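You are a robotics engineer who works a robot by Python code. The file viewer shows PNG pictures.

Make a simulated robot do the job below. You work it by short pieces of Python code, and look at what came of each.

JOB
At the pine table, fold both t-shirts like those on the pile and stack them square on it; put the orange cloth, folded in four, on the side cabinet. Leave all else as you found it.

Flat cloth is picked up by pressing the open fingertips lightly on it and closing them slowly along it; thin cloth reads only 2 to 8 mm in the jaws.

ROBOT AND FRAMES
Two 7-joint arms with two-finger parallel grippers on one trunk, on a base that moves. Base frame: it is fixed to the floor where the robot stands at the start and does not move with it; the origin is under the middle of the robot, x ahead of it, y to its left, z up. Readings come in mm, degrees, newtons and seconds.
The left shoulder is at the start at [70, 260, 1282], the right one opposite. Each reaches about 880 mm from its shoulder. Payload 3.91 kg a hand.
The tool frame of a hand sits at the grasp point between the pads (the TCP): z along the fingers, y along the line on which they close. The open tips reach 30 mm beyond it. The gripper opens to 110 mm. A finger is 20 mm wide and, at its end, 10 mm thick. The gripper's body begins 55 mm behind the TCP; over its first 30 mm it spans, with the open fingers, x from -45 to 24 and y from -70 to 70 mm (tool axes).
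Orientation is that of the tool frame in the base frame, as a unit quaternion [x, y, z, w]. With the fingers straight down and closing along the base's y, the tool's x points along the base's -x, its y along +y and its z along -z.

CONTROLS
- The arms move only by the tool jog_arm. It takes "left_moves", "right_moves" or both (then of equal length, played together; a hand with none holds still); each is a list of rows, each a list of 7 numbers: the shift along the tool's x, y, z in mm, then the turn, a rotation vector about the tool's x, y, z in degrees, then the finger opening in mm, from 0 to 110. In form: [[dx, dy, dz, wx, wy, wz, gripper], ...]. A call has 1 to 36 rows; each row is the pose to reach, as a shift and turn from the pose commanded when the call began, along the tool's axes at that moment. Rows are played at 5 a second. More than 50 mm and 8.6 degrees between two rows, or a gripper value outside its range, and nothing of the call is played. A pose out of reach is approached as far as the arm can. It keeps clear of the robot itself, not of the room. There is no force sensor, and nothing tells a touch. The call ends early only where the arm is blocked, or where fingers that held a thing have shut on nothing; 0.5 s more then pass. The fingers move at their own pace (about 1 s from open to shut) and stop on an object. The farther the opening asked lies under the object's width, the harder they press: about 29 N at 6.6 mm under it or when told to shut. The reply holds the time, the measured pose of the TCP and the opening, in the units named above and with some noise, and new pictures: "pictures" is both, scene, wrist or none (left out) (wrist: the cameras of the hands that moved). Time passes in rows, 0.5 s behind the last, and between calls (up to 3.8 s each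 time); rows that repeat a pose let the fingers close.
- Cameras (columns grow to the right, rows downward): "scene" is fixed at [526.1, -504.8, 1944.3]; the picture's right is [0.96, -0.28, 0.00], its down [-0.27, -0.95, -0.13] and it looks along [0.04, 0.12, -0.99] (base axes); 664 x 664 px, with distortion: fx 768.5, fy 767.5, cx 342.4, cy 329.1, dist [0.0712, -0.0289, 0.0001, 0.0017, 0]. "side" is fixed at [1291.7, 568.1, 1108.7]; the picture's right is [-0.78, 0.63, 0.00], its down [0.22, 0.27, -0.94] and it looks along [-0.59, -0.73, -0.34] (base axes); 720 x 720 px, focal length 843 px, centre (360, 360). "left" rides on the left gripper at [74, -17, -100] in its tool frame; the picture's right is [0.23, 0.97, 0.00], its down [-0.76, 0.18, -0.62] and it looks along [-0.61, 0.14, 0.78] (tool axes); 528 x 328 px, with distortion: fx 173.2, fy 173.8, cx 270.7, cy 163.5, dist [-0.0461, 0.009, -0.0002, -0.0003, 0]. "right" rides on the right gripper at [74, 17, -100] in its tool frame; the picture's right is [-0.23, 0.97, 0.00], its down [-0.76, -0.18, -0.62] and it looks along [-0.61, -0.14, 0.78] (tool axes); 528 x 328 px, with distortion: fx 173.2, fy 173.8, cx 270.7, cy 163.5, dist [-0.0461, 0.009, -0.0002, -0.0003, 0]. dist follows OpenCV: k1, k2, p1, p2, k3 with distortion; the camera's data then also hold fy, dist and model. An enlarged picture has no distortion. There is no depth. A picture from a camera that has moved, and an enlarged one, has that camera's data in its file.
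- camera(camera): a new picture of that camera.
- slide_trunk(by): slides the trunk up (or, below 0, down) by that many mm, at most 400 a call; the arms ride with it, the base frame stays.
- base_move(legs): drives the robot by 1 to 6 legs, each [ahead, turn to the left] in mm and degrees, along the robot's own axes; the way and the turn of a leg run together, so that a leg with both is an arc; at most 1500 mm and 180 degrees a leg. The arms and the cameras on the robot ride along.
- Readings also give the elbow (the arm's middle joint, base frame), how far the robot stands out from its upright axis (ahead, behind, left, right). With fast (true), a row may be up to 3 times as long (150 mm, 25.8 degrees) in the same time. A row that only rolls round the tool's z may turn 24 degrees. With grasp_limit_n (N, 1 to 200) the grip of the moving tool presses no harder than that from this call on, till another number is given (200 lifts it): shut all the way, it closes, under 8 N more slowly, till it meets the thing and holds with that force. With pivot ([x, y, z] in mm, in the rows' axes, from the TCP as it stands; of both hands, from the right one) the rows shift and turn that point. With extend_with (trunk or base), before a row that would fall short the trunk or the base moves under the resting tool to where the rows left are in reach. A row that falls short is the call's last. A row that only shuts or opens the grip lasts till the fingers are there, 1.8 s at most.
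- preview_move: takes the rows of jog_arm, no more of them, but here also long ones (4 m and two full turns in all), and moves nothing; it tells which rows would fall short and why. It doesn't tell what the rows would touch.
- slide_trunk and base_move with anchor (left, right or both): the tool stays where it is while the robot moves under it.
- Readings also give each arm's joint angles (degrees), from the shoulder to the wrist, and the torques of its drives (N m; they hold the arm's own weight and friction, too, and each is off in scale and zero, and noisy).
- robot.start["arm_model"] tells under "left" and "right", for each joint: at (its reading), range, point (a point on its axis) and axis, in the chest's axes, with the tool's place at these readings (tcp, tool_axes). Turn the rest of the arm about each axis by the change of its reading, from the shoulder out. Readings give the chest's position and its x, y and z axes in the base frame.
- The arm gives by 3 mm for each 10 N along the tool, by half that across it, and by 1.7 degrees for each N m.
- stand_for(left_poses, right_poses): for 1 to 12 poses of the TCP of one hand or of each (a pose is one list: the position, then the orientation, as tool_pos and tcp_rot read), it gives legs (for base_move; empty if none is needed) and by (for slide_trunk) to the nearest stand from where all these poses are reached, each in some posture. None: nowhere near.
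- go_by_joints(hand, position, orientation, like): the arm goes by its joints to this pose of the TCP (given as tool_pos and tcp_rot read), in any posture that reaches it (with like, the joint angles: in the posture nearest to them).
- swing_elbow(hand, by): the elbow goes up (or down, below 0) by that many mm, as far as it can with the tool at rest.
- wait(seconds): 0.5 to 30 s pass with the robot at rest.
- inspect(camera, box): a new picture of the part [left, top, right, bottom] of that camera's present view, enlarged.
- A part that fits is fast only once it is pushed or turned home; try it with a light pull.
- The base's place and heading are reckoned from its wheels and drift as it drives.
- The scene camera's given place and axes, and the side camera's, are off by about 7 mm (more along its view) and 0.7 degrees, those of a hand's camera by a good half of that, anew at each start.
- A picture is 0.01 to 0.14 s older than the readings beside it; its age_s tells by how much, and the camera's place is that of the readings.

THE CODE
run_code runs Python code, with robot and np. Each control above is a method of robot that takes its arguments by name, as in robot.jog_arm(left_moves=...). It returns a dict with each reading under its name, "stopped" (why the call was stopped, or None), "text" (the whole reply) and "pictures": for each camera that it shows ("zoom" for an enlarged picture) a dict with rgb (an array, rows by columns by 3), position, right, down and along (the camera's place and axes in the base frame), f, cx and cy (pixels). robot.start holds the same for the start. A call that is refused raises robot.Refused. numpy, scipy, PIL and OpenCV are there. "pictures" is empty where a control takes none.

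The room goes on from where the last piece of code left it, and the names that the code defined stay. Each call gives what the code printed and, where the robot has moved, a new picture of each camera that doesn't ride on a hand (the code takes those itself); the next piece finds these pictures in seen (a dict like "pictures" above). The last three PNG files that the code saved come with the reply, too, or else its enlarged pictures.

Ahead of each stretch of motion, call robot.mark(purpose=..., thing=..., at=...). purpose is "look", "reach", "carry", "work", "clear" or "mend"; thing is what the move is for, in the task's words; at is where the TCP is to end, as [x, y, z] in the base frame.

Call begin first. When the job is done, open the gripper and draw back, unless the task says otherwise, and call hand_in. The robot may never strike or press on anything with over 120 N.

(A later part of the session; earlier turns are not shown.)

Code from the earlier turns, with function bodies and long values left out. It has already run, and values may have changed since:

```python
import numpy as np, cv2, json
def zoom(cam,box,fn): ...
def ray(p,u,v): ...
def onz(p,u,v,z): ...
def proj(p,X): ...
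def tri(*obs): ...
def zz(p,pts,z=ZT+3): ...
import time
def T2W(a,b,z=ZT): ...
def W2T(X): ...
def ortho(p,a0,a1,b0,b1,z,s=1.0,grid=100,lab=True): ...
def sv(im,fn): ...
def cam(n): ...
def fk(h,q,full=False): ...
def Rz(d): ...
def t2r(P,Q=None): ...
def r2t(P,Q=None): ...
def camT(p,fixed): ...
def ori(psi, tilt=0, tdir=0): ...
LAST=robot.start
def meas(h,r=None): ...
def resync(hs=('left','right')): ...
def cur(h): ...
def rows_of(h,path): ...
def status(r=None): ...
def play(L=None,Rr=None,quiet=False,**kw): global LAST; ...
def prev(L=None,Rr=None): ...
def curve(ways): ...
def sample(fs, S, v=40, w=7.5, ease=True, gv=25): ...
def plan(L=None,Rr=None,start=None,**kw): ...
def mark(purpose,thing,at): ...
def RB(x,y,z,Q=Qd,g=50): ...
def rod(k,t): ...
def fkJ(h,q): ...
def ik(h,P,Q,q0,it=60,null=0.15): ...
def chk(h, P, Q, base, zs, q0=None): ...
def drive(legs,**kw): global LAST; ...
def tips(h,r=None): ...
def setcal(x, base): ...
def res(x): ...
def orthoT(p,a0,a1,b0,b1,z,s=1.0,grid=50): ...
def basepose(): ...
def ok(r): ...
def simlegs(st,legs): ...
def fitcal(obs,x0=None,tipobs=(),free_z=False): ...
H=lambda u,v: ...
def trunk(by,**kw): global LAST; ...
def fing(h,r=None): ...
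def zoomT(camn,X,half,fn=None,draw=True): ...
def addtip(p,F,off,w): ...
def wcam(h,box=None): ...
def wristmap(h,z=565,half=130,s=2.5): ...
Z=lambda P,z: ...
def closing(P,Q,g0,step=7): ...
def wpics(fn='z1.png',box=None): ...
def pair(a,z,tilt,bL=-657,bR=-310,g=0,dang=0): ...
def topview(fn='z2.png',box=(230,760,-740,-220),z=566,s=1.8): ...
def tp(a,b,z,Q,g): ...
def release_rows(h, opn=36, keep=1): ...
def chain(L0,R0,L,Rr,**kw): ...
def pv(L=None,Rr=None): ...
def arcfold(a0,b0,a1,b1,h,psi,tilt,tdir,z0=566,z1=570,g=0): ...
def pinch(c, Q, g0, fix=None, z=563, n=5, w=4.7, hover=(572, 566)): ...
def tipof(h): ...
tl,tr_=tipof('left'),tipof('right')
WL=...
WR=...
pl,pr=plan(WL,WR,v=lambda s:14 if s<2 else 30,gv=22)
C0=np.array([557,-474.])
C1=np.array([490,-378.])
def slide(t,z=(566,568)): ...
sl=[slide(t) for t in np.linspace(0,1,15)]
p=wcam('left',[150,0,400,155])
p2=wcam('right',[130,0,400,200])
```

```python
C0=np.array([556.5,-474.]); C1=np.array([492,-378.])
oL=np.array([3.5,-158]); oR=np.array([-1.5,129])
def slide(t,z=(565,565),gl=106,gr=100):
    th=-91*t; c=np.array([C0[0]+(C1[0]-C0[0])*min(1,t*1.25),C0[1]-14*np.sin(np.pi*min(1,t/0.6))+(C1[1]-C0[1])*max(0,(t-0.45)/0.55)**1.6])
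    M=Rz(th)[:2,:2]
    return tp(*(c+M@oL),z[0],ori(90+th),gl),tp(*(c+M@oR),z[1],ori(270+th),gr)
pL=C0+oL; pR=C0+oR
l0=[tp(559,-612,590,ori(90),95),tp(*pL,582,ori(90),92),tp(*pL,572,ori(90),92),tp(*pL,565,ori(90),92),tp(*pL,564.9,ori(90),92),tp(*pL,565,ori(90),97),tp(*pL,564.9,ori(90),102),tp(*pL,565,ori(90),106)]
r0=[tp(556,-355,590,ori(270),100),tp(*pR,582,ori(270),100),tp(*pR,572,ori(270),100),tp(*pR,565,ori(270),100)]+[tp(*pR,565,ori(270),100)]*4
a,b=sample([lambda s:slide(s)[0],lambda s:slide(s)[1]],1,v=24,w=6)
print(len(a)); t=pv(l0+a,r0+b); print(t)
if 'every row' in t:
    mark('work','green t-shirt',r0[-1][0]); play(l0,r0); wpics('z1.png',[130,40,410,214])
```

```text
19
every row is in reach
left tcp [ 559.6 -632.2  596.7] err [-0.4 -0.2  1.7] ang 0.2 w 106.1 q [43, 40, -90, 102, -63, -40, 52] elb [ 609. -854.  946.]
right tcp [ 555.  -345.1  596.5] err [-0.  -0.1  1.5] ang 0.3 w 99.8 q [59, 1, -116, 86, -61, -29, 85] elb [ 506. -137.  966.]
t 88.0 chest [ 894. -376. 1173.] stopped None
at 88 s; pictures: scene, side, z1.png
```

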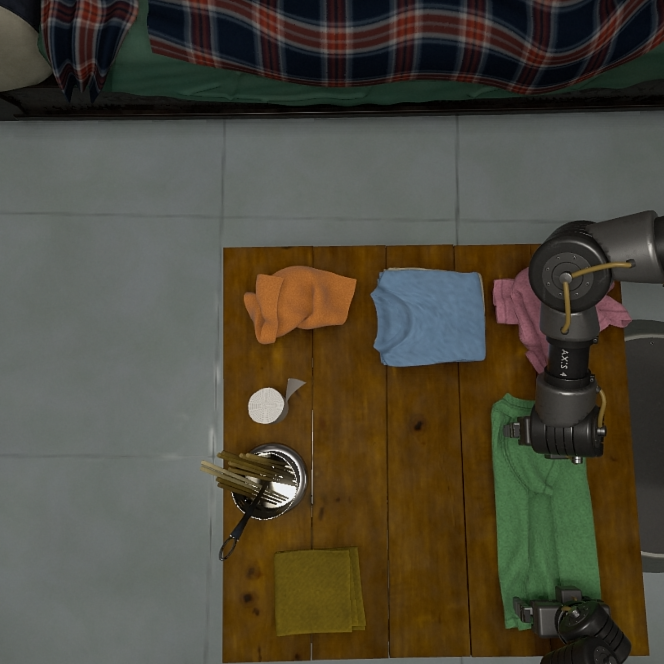

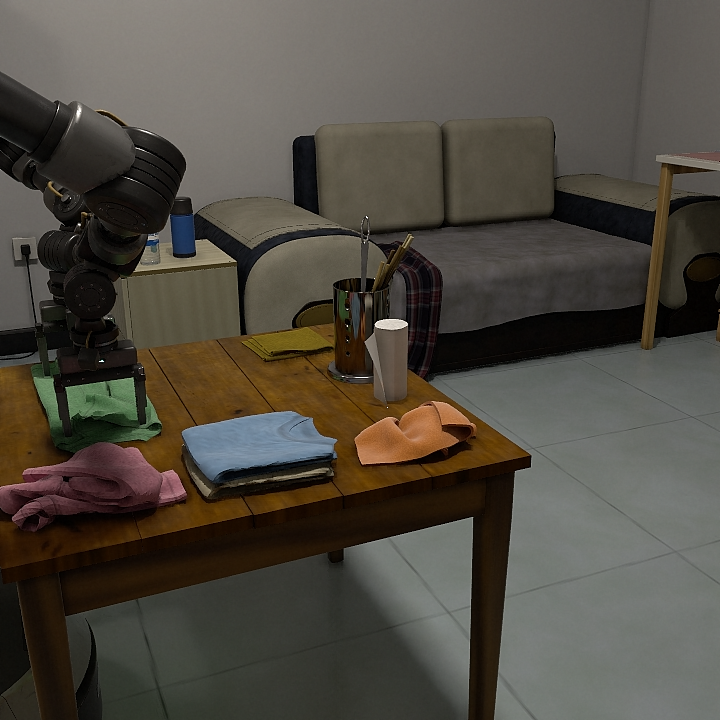

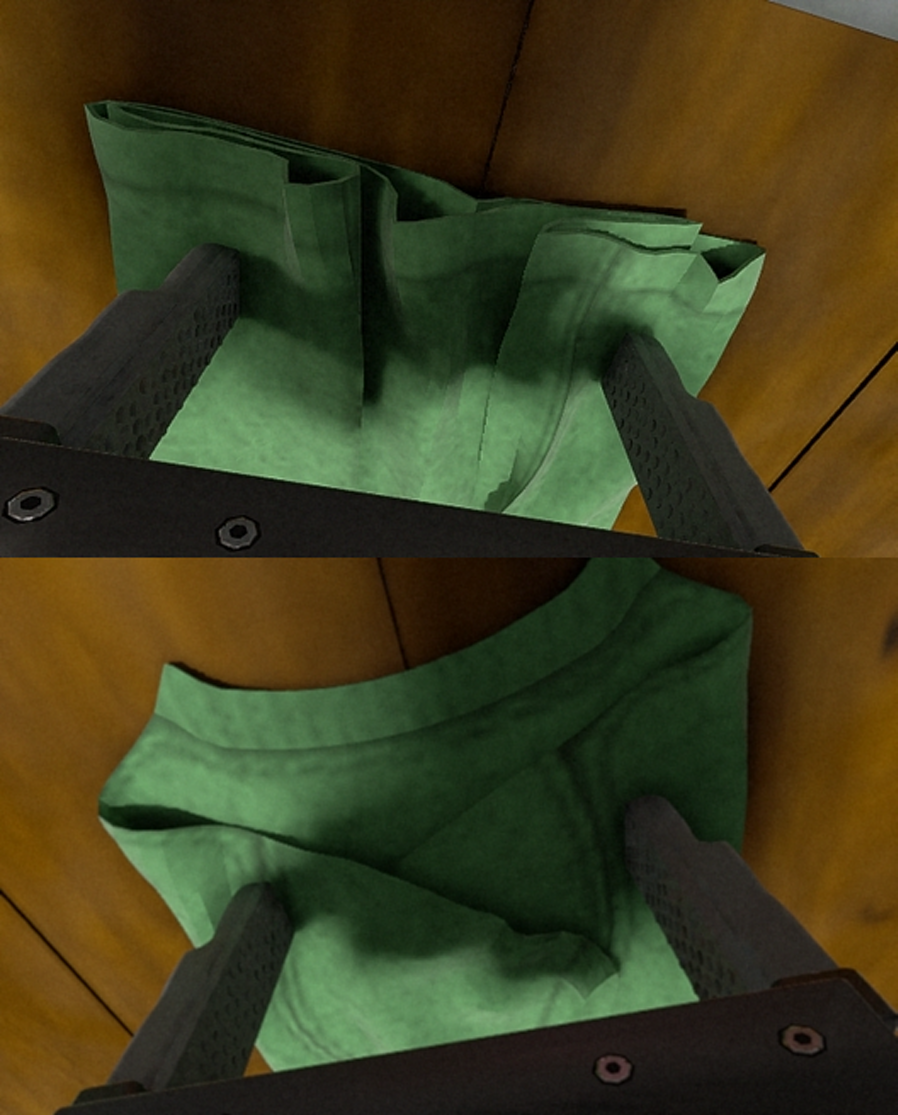

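```python
mark('work','green t-shirt',b[-1][0]); play(a,b); wpics('z1.png'); topview(); zoomT('side',(490,-380,570),150,'z3.png',draw=False);
```

```text
left tcp [ 333.7 -378.5  596.7] err [-0.2  0.3  1.7] ang 0.2 w 106.5 q [52, -17, -42, 7, -39, -51, -109] elb [ 528. -502.  974.]
right tcp [ 621.5 -379.7  596.6] err [ 0.5 -1.   1.6] ang 0.1 w 99.5 q [38, 0, -90, 86, -83, -52, 173] elb [ 592. -142.  875.]
t 93.2 chest [ 894. -376. 1174.] stopped None
at 93 s; pictures: scene, side, z1.png, z2.png, z3.png
```

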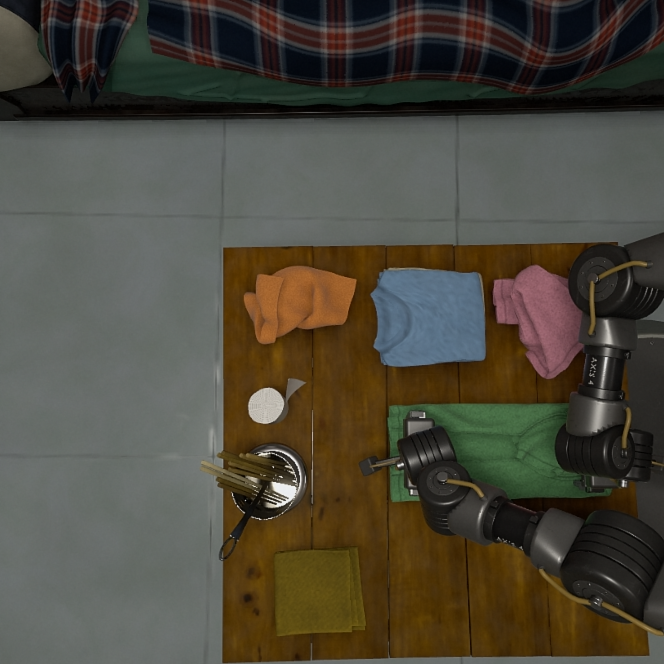

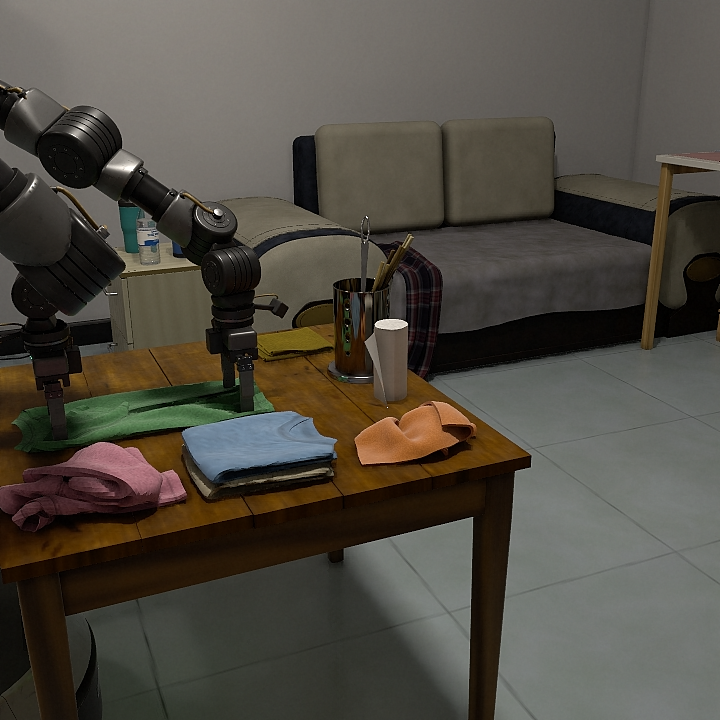

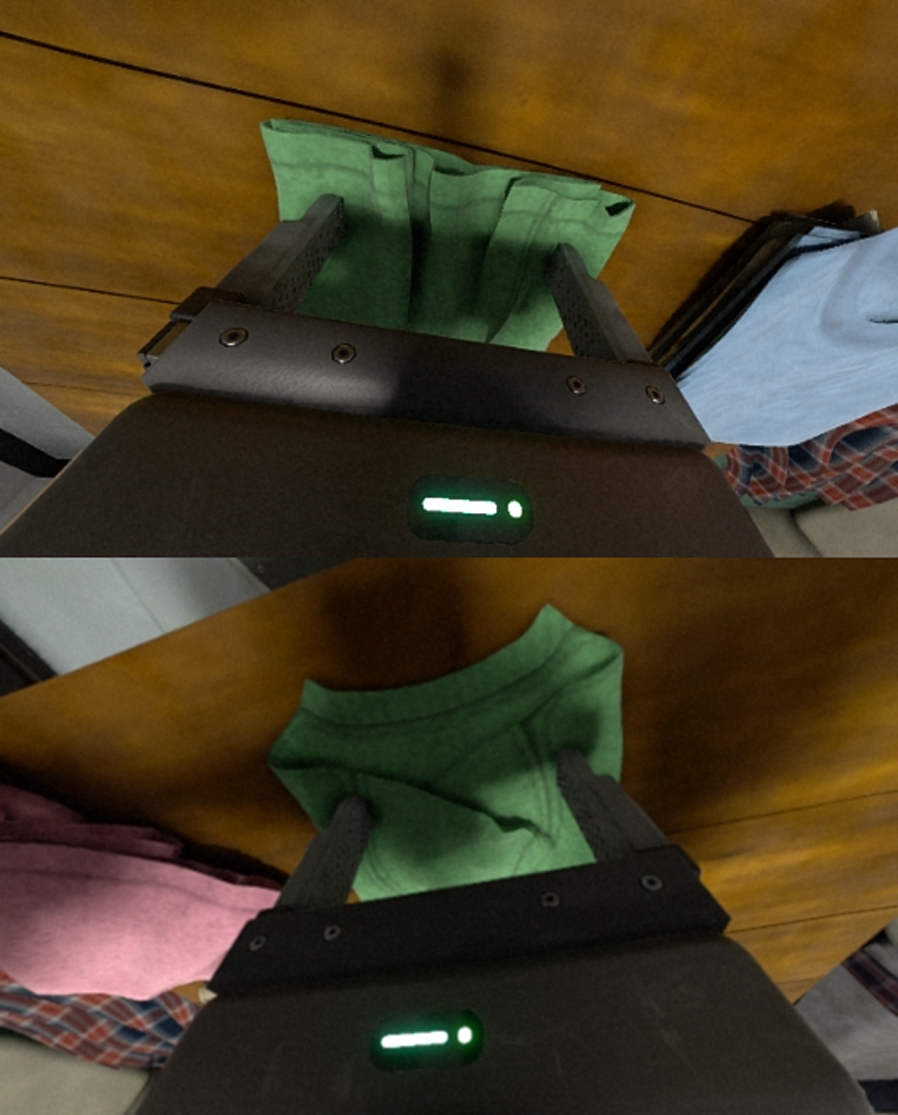

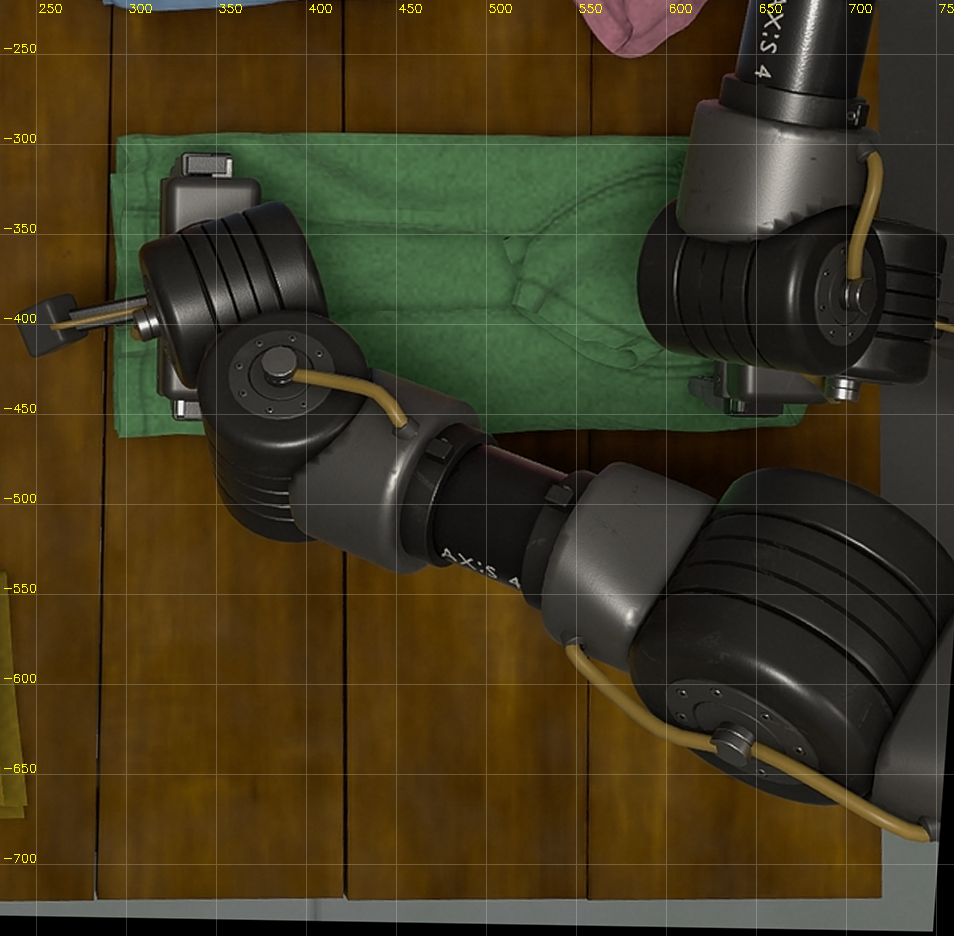

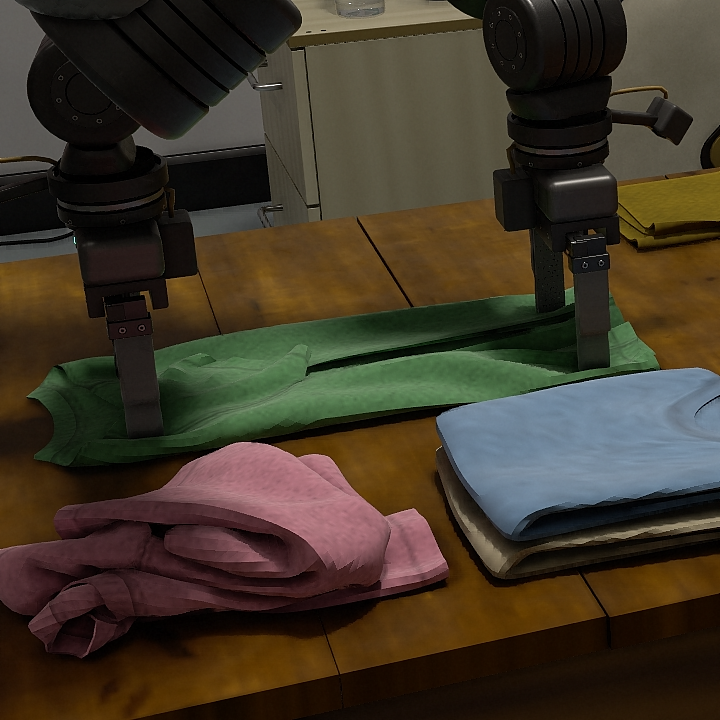

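```python
sv(wristmap('right',z=570,half=120,s=3.5),'z1.png')
def o2(h,splay,tilt,psi0=180):
    # closing along the heading psi0, camera outward, fingers leaning inward by splay and then toward psi0 by tilt
    s=1 if h=='left' else -1
    return ori(0,tilt,psi0)@np.linalg.inv(ori(0))@ori(psi0-90*s,splay,psi0-90*s)
for sp in (0,8,14):
    bL,bR=-438,-318
    pl,pr=plan([tp(336,-382,600,ori(3),100),tp(440,-480,650,ori(45,5,180),70),tp(590,-470,630,o2('left',sp,0),50),tp(636,bL,585,o2('left',sp,0),50)],
               [tp(621,-378,600,ori(185),100),tp(620,-330,630,ori(225),70),tp(632,-312,620,o2('right',sp,0),50),tp(636,bR,585,o2('right',sp,0),50)],v=42)
    def hf(h,b): return [tp(600,b,610,o2(h,sp,0),0),tp(500,b,670,o2(h,sp,-5),0),tp(400,b,630,o2(h,sp,-12),0),tp(350,b,585,o2(h,sp,-15),0)]
    l2,r2=chain(pl,pr,hf('left',bL),hf('right',bR),v=35)
    print(sp,len(pl),len(l2),pv(l2,r2))
```

```text
0 16 29 left hand would fall short: row 28, 29 (row 28: the arm would meet the other arm; short by 23.0 mm and 1.0 degrees; another posture of the arm reaches the last pose)
right hand would fall short: row 1, 2, 3, 28, 29 (row 1: joint 5, 7 at its end (1 is at the shoulder); short by 18.0 mm and 2.0 degrees; the last pose is in reach with the trunk moved by -200.0 mm)
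8 16 29 right hand would fall short: row 1, 2, 3, 29 (row 1: joint 5, 7 at its end (1 is at the shoulder); short by 18.0 mm and 2.0 degrees; another posture of the arm reaches the last pose)
14 17 30 right hand would fall short: row 1, 2, 3 (row 1: joint 5, 7 at its end (1 is at the shoulder); short by 17.0 mm and 2.0 degrees; another posture of the arm reaches the last pose)
at 93 s; pictures: scene, side, z1.png
```

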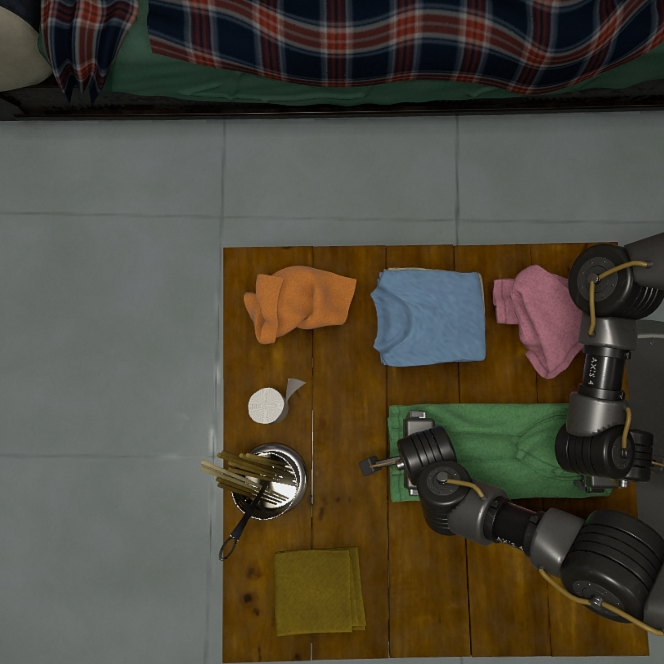

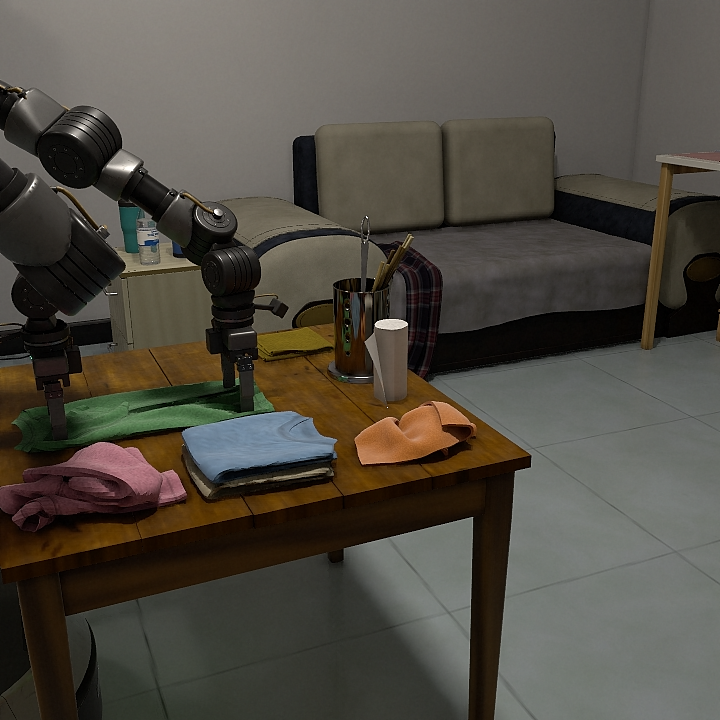

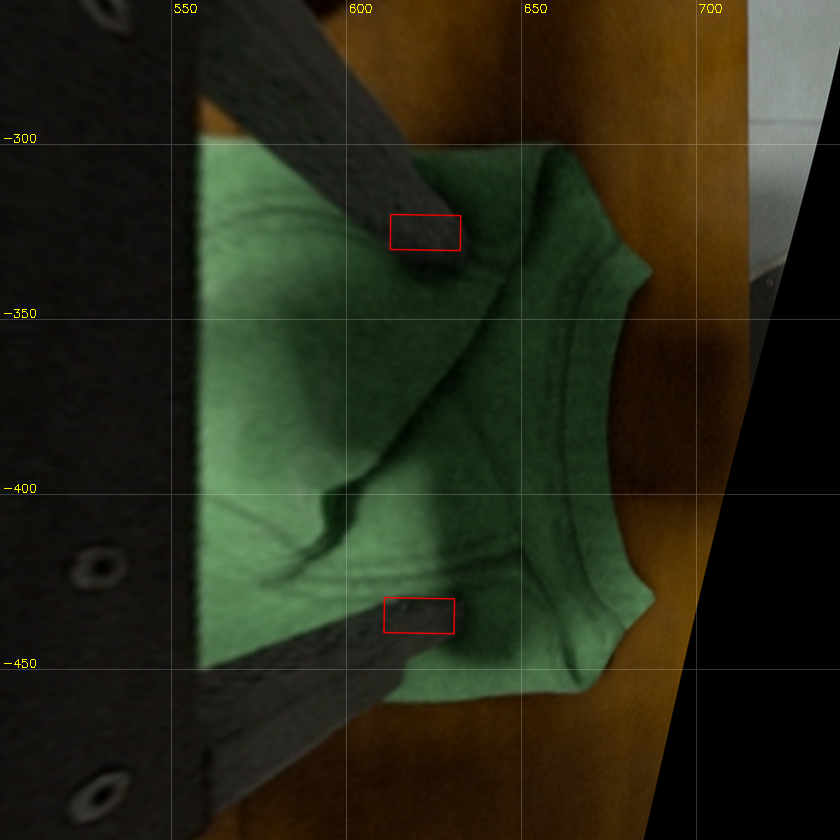

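```python
sp=13; bL,bR=-437,-320
for first in [tp(620,-378,596,ori(183,6,180),100),tp(618,-378,596,ori(188,10,180),100),tp(615,-378,598,ori(192,14,180),100)]:
    pl,pr=plan([tp(336,-382,600,ori(3),100),tp(440,-480,650,ori(45,5,180),70),tp(590,-470,630,o2('left',sp,0),52),tp(636,bL,592,o2('left',sp,1.5),52)],
               [first,tp(615,-335,630,ori(228,10,180),70),tp(632,-314,620,o2('right',sp,3),52),tp(636,bR,592,o2('right',sp,1.5),52)],v=42)
    def hf(h,b): return [tp(612,b,625,o2(h,sp,0),0),tp(510,b,668,o2(h,sp,-5),0),tp(420,b,632,o2(h,sp,-12),0),tp(382,b,586,o2(h,sp,-15),0)]
    l2,r2=chain(pl+[tp(636,bL,566,o2('left',sp,1.5),52)],pr+[tp(636,bR,566,o2('right',sp,1.5),52)],hf('left',bL),hf('right',bR),v=35)
    t=pv(l2,r2); print(len(pl),len(l2),t)
    if 'every row' in t:
        mark('reach','green t-shirt',pr[-1][0]); play(pl,pr); sv(np.hstack([wristmap('left',570),wristmap('right',570)]),'z1.png'); break
```

```text
17 30 left hand would fall short: row 27, 28, 29, 30 (row 27: the arm would meet the robot's body; short by 22.0 mm and 2.0 degrees; another posture of the arm reaches the last pose)
right hand would fall short: row 1, 2, 3, 4, 5 (row 1: joint 5, 7 at its end (1 is at the shoulder); short by 13.0 mm and 3.0 degrees; another posture of the arm reaches the last pose)
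18 31 left hand would fall short: row 28, 29, 30, 31 (row 28: the arm would meet the robot's body; short by 21.0 mm and 1.0 degrees; another posture of the arm reaches the last pose)
right hand would fall short: row 1, 2, 3, 4, 5, 6 (row 1: joint 5, 7 at its end (1 is at the shoulder); short by 6.0 mm and 2.0 degrees; another posture of the arm reaches the last pose)
18 31 left hand would fall short: row 28, 29, 30, 31 (row 28: the arm would meet the robot's body; short by 21.0 mm and 1.0 degrees; another posture of the arm reaches the last pose)
right hand would fall short: row 1, 2, 3, 4, 5, 6, 7 (row 1: joint 5, 7 at its end (1 is at the shoulder); short by 4.0 mm and 2.0 degrees; another posture of the arm reaches the last pose)
at 93 s; pictures: scene, side
```

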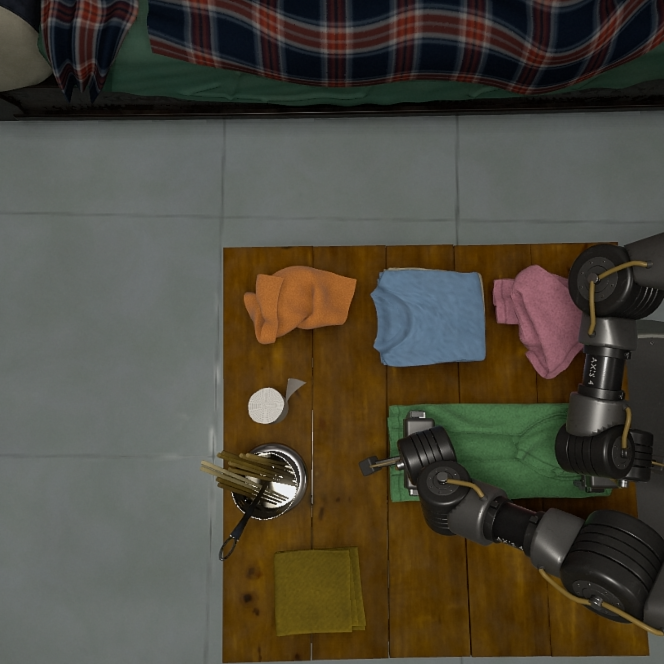

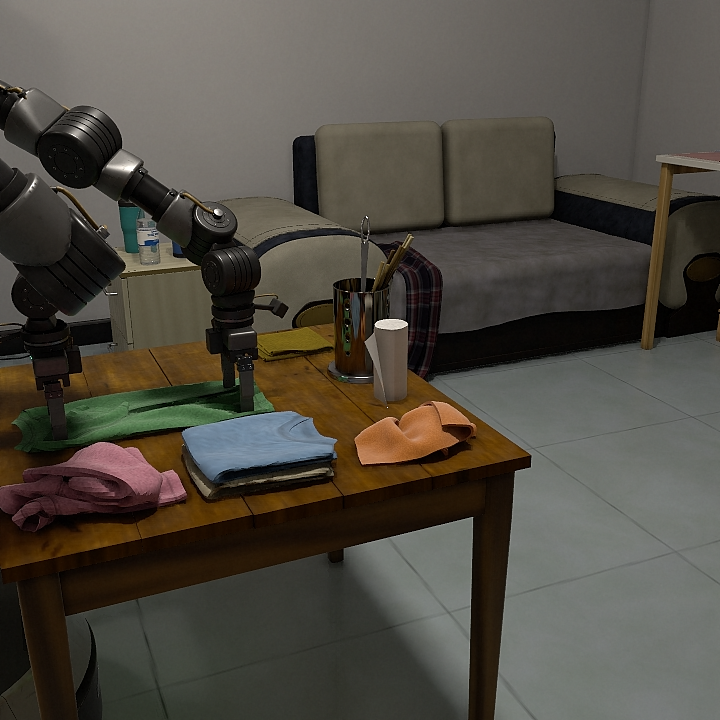

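```python
def chestT():
    return r2t(np.array(LAST['chest position']),np.array(LAST['chest axes']).T)
def qnow(h): return np.array(LAST[h+'_joint angles'],float)
Pc,Qc=chestT(); q=qnow('right'); print(q)
p,Qq,J,_=fkJ('right',q); J=np.vstack([Qc@J[:3],Qc@J[3:]])
for d5,d7 in [(2,-2),(4,-4),(2,-8)]:
    free=[0,1,2,3,5]; rhs=np.r_[0,0,20,0,0,0]-J[:,4]*d5-J[:,6]*d7
    Wt=np.array([10,10,10,1,1,1.]); x=np.linalg.lstsq(J[:,free]*Wt[:,None],rhs*Wt,rcond=None)[0]
    dq=np.zeros(7); dq[free]=x; dq[4]=d5; dq[6]=d7; e=J@dq; print(dq.round(1),e[:3].round(1),np.degrees(e[3:]/200).round(1))
```

```text
[ 38.    0.5 -90.5  85.7 -83.2 -51.7 172.6]
[ 1.6  3.8  0.7  8.   2.   2.9 -2. ] [-0.1 -0.  19.8] [-5.4 -1.2  2.4]
[ 1.7  4.8  0.6  9.1  4.   3.5 -4. ] [-0.1 -0.  19.8] [-6.6 -1.5  3. ]
[-1.7  5.9  6.2  9.   2.   0.1 -8. ] [-0.1 -0.  19.8] [-7.5 -1.6  3.4]
at 93 s; pictures: none, as the robot has not moved
```

```python
done=False
for lw,te in [((590,-470,630),-8),((590,-490,630),-8),((590,-470,630),0),((600,-500,640),0)]:
    pl,pr=plan([tp(336,-382,600,ori(3),100),tp(440,-480,650,ori(45,5,180),70),tp(*lw,o2('left',sp,0),52),tp(636,bL,592,o2('left',sp,1.5),52)],
               [tp(621,-378,598,ori(184,10,275),100),tp(620,-335,630,ori(228,14,265),70),tp(632,-314,620,o2('right',sp,1.5),52),tp(636,bR,592,o2('right',sp,1.5),52)],v=42)
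    def hf(h,b): return [tp(612,b,625,o2(h,sp,0),0),tp(510,b,668,o2(h,sp,te*.3),0),tp(420,b,632,o2(h,sp,te*.8),0),tp(382,b,586,o2(h,sp,te),0)]
    l2,r2=chain(pl+[tp(636,bL,566,o2('left',sp,1.5),52)],pr+[tp(636,bR,566,o2('right',sp,1.5),52)],hf('left',bL),hf('right',bR),v=35)
    t=pv(l2,r2); print(len(pl),len(l2),t)
    if 'every row' in t:
        mark('reach','green t-shirt',pr[-1][0]); play(pl,pr); sv(np.hstack([wristmap('left',570),wristmap('right',570)]),'z1.png'); break
```

```text
17 30 left hand would fall short: row 6, 7, 8, 9, 10, 11, 12, 13, 14, 15, 16, 17, 18, 19, 20, 21, 22, 23, 24, 25, 26, 27, 28 (row 6: the arm would meet the robot's body; short by 17.0 mm and 4.0 degrees; another posture of the arm reaches the last pose)
18 31 left hand would fall short: row 6, 7, 8, 9, 10, 11, 12, 13, 14, 15, 16, 17, 18, 19, 20, 21, 22, 23, 24, 25, 26, 27, 28, 29 (row 6: the arm would meet the robot's body; short by 11.0 mm and 3.0 degrees; another posture of the arm reaches the last pose)
17 30 left hand would fall short: row 6, 7, 8, 9, 10, 11, 12, 13, 14, 15, 16, 17, 18, 19, 20, 21, 22, 23, 24, 25, 26, 27, 28 (row 6: the arm would meet the robot's body; short by 17.0 mm and 4.0 degrees; another posture of the arm reaches the last pose)
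18 31 left hand would fall short: row 6, 7, 8, 9, 10, 11, 12, 13, 14, 15, 16, 17, 18, 19, 20, 21, 22, 23, 24, 25, 26, 27, 28, 29 (row 6: the arm would meet the robot's body; short by 11.0 mm and 3.0 degrees; another posture of the arm reaches the last pose)
at 93 s; pictures: scene, side
```

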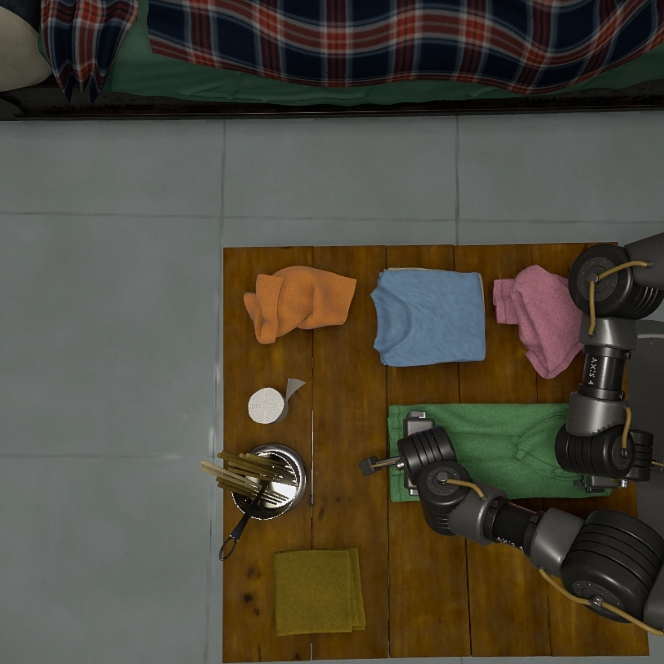

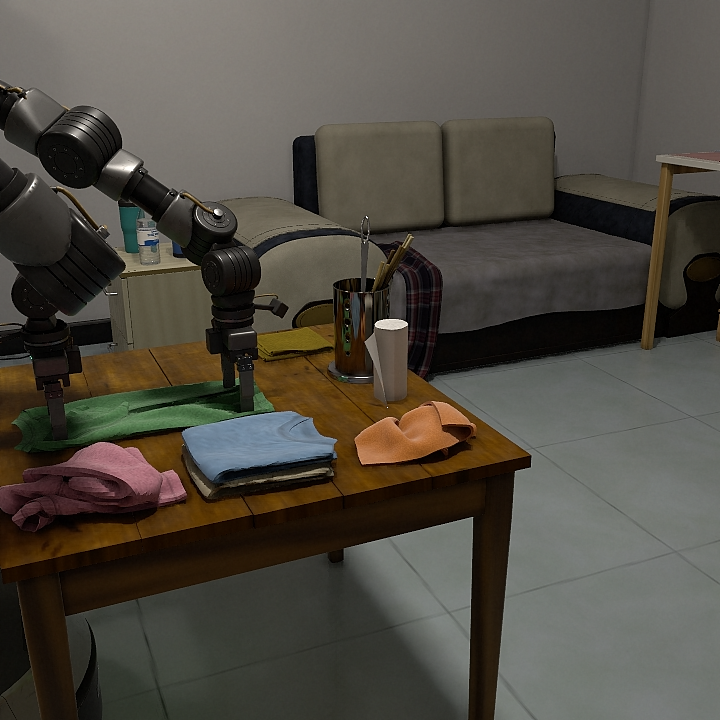

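```python
import itertools
t0=time.time(); found=None
for w1,w2,lean,te in itertools.product([(338,-388,598),(345,-400,600)],[(410,-490,640),(440,-520,640),(400,-540,640),(460,-480,660)],[10,20,0],[-10]):
    pl,pr=plan([tp(*w1,ori(3),100),tp(*w2,ori(45,lean,110),70),tp(590,-470,630,o2('left',sp+4,0),52),tp(636,bL,592,o2('left',sp,1.5),52)],
               [tp(621,-378,598,ori(184,10,275),100),tp(620,-335,630,ori(228,14,265),70),tp(632,-314,620,o2('right',sp,1.5),52),tp(636,bR,592,o2('right',sp,1.5),52)],v=42)
    l2,r2=chain(pl+[tp(636,bL,566,o2('left',sp,1.5),52)],pr+[tp(636,bR,566,o2('right',sp,1.5),52)],hf('left',bL),hf('right',bR),v=35)
    t=pv(l2,r2); print(w1,w2,lean,len(pl),t[:60],round(time.time()-t0))
    if 'every row' in t: found=1; break
if found:
    mark('reach','green t-shirt',pr[-1][0]); play(pl,pr); sv(np.hstack([wristmap('left',570),wristmap('right',570)]),'z1.png')
```

```text
(338, -388, 598) (410, -490, 640) 10 17 every row is in reach 0
left tcp [ 636.6 -443.6  620. ] err [-0.2  0.2 -1.2] ang 0.3 w 52.3 q [33, 22, -86, 110, -68, -53, 67] elb [ 620. -750.  871.]
right tcp [ 636.3 -313.3  619.6] err [-0.4 -0.  -1.6] ang 0.1 w 52.6 q [47, 19, -105, 110, -56, -48, 75] elb [564. -20. 914.]
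t 97.0 chest [ 893. -377. 1172.] stopped None
at 97 s; pictures: scene, side, z1.png
```

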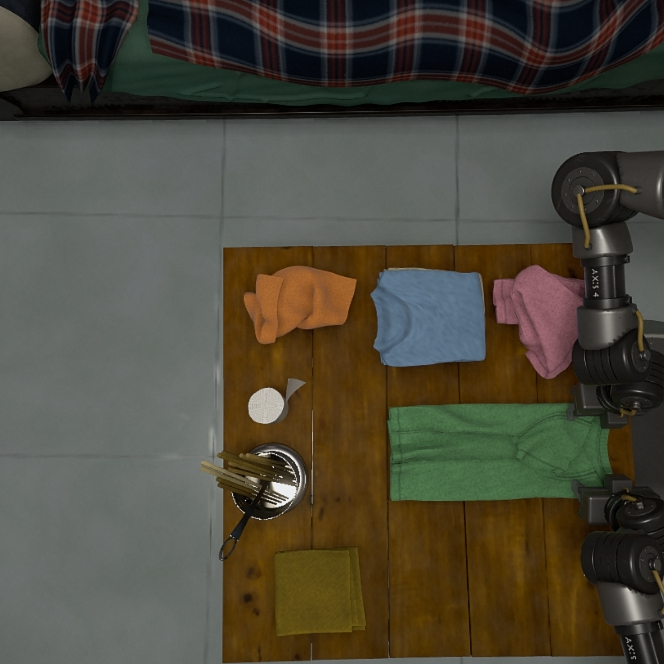

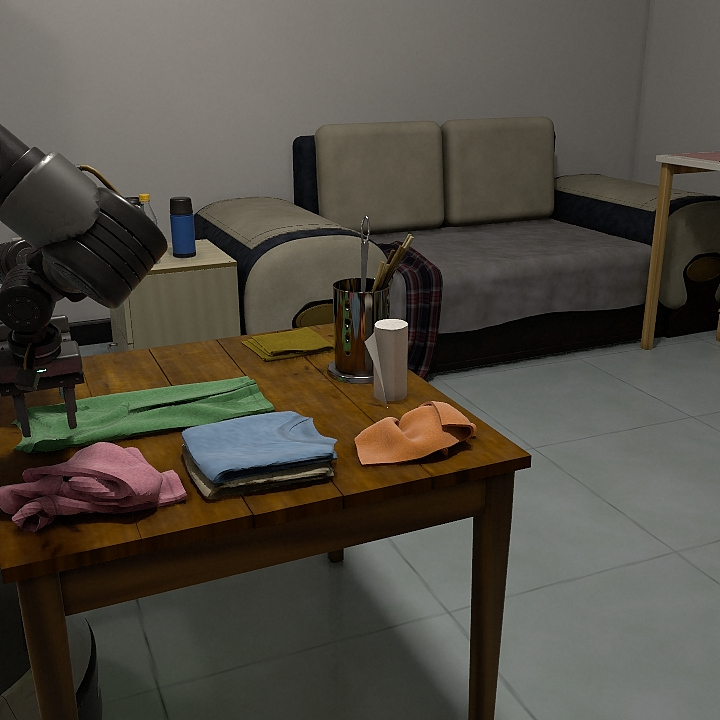

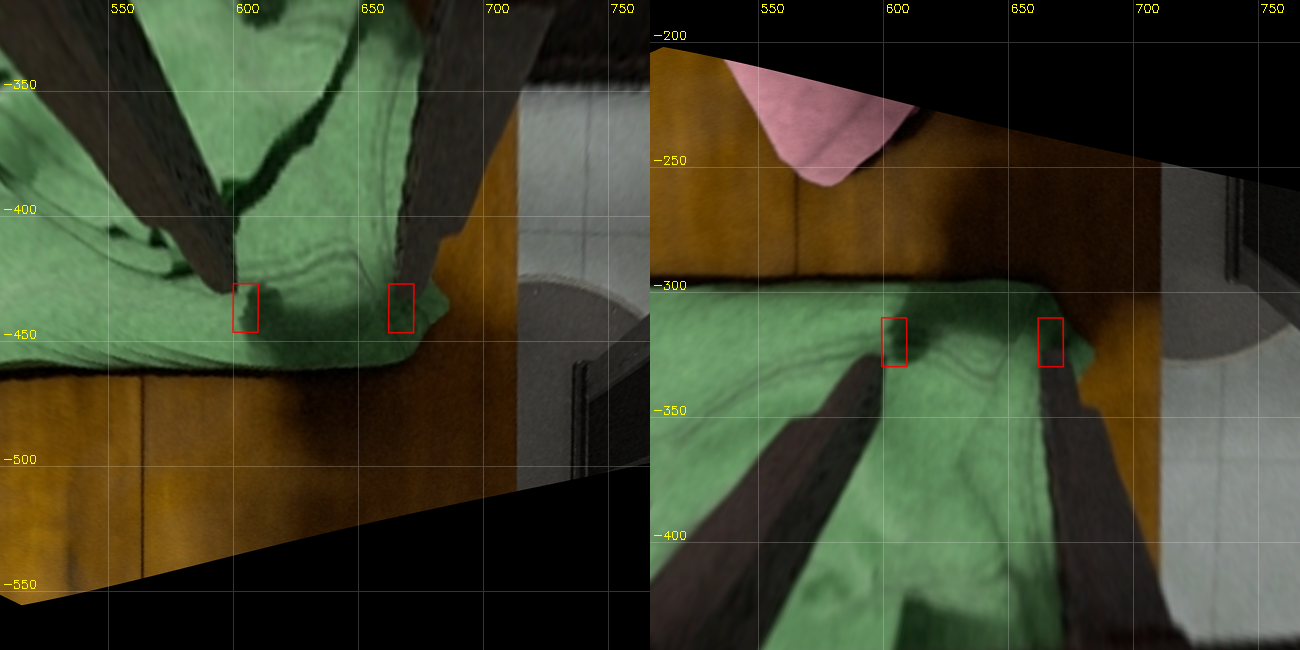

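```python
QLs,QRs=o2('left',sp,1.5),o2('right',sp,1.5)
mark('work','green t-shirt',tp(633,bR,565,QRs,0)[0])
play(pinch((635,bL),QLs,52,None,z=565.3,n=7,hover=(578,569)),pinch((633,bR),QRs,52,None,z=565.3,n=7,hover=(578,569)))
wpics('z1.png',[130,40,410,214])
```

```text
left tcp [ 635.2 -443.2  597.3] err [-0.6  0.5  2.8] ang 0.3 w 7.4 q [31, 23, -86, 105, -60, -53, 58] elb [ 633. -754.  865.]
right tcp [ 633.6 -313.8  597. ] err [-0.2 -0.5  2.5] ang 0.4 w 8.2 q [44, 20, -106, 106, -50, -48, 68] elb [575. -16. 904.]
t 101.6 chest [ 894. -376. 1172.] stopped None
at 102 s; pictures: scene, side, z1.png
```

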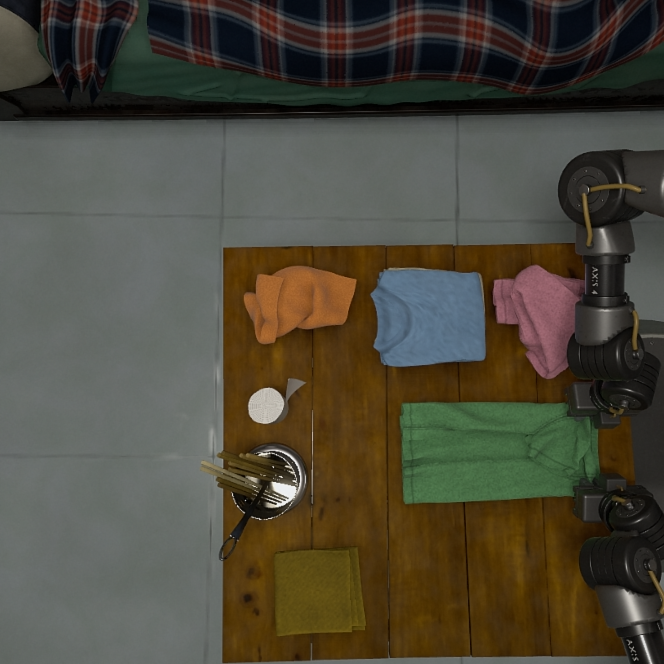

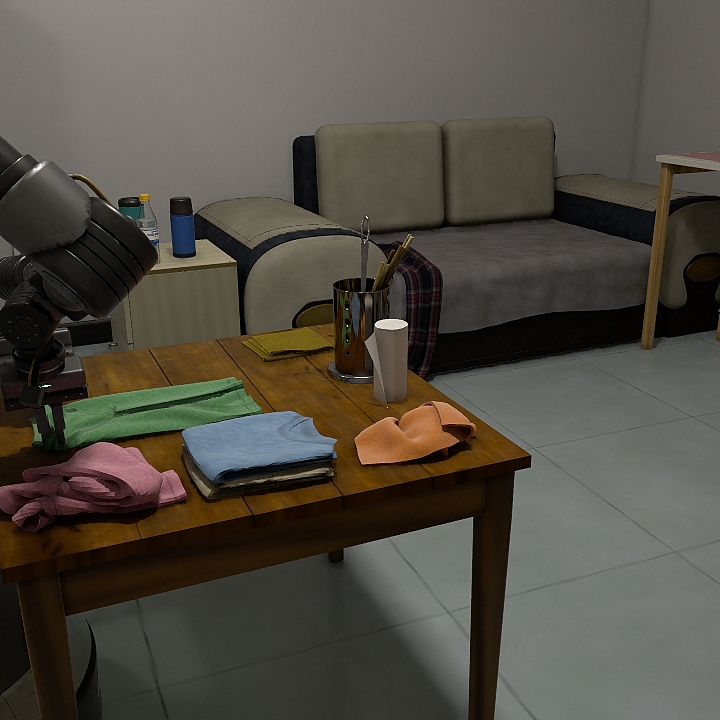

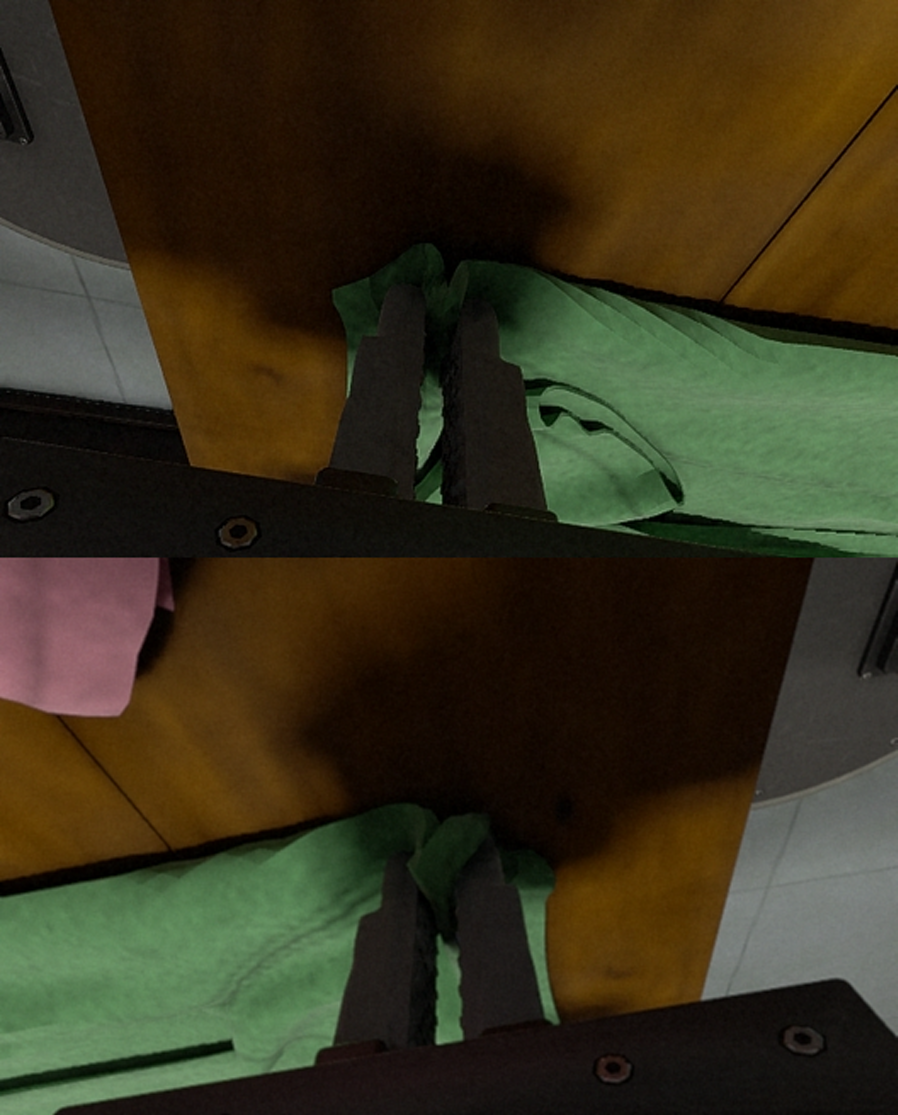

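```python
def hf(h,b): return [tp(615,b,612,o2(h,sp,0),0),tp(535,b,655,o2(h,sp,-3),0),tp(435,b,628,o2(h,sp,-8),0),tp(380,b,588,o2(h,sp,-10),0)]
pl,pr=plan(hf('left',bL-1),hf('right',bR+1),v=30)
t=pv(pl,pr); print(len(pl),t)
if 'every row' in t:
    mark('work','green t-shirt',pr[-1][0]); play(pl,pr); wpics('z1.png'); topview(); zoomT('side',(420,-380,590),110,'z3.png',draw=False)
```

```text
12 every row is in reach
left tcp [ 374.7 -444.1  616.9] err [-0.2  0.6  0.1] ang 0.3 w 7.0 q [61, 4, -97, 45, -62, 2, 40] elb [ 492. -630.  984.]
right tcp [ 375.2 -312.5  616.1] err [ 0.3 -0.2 -0.7] ang 0.2 w 7.8 q [62, 2, -101, 45, -60, 5, 43] elb [ 493. -127.  989.]
t 104.5 chest [ 894. -376. 1173.] stopped None
at 104 s; pictures: scene, side, z1.png, z2.png, z3.png
```

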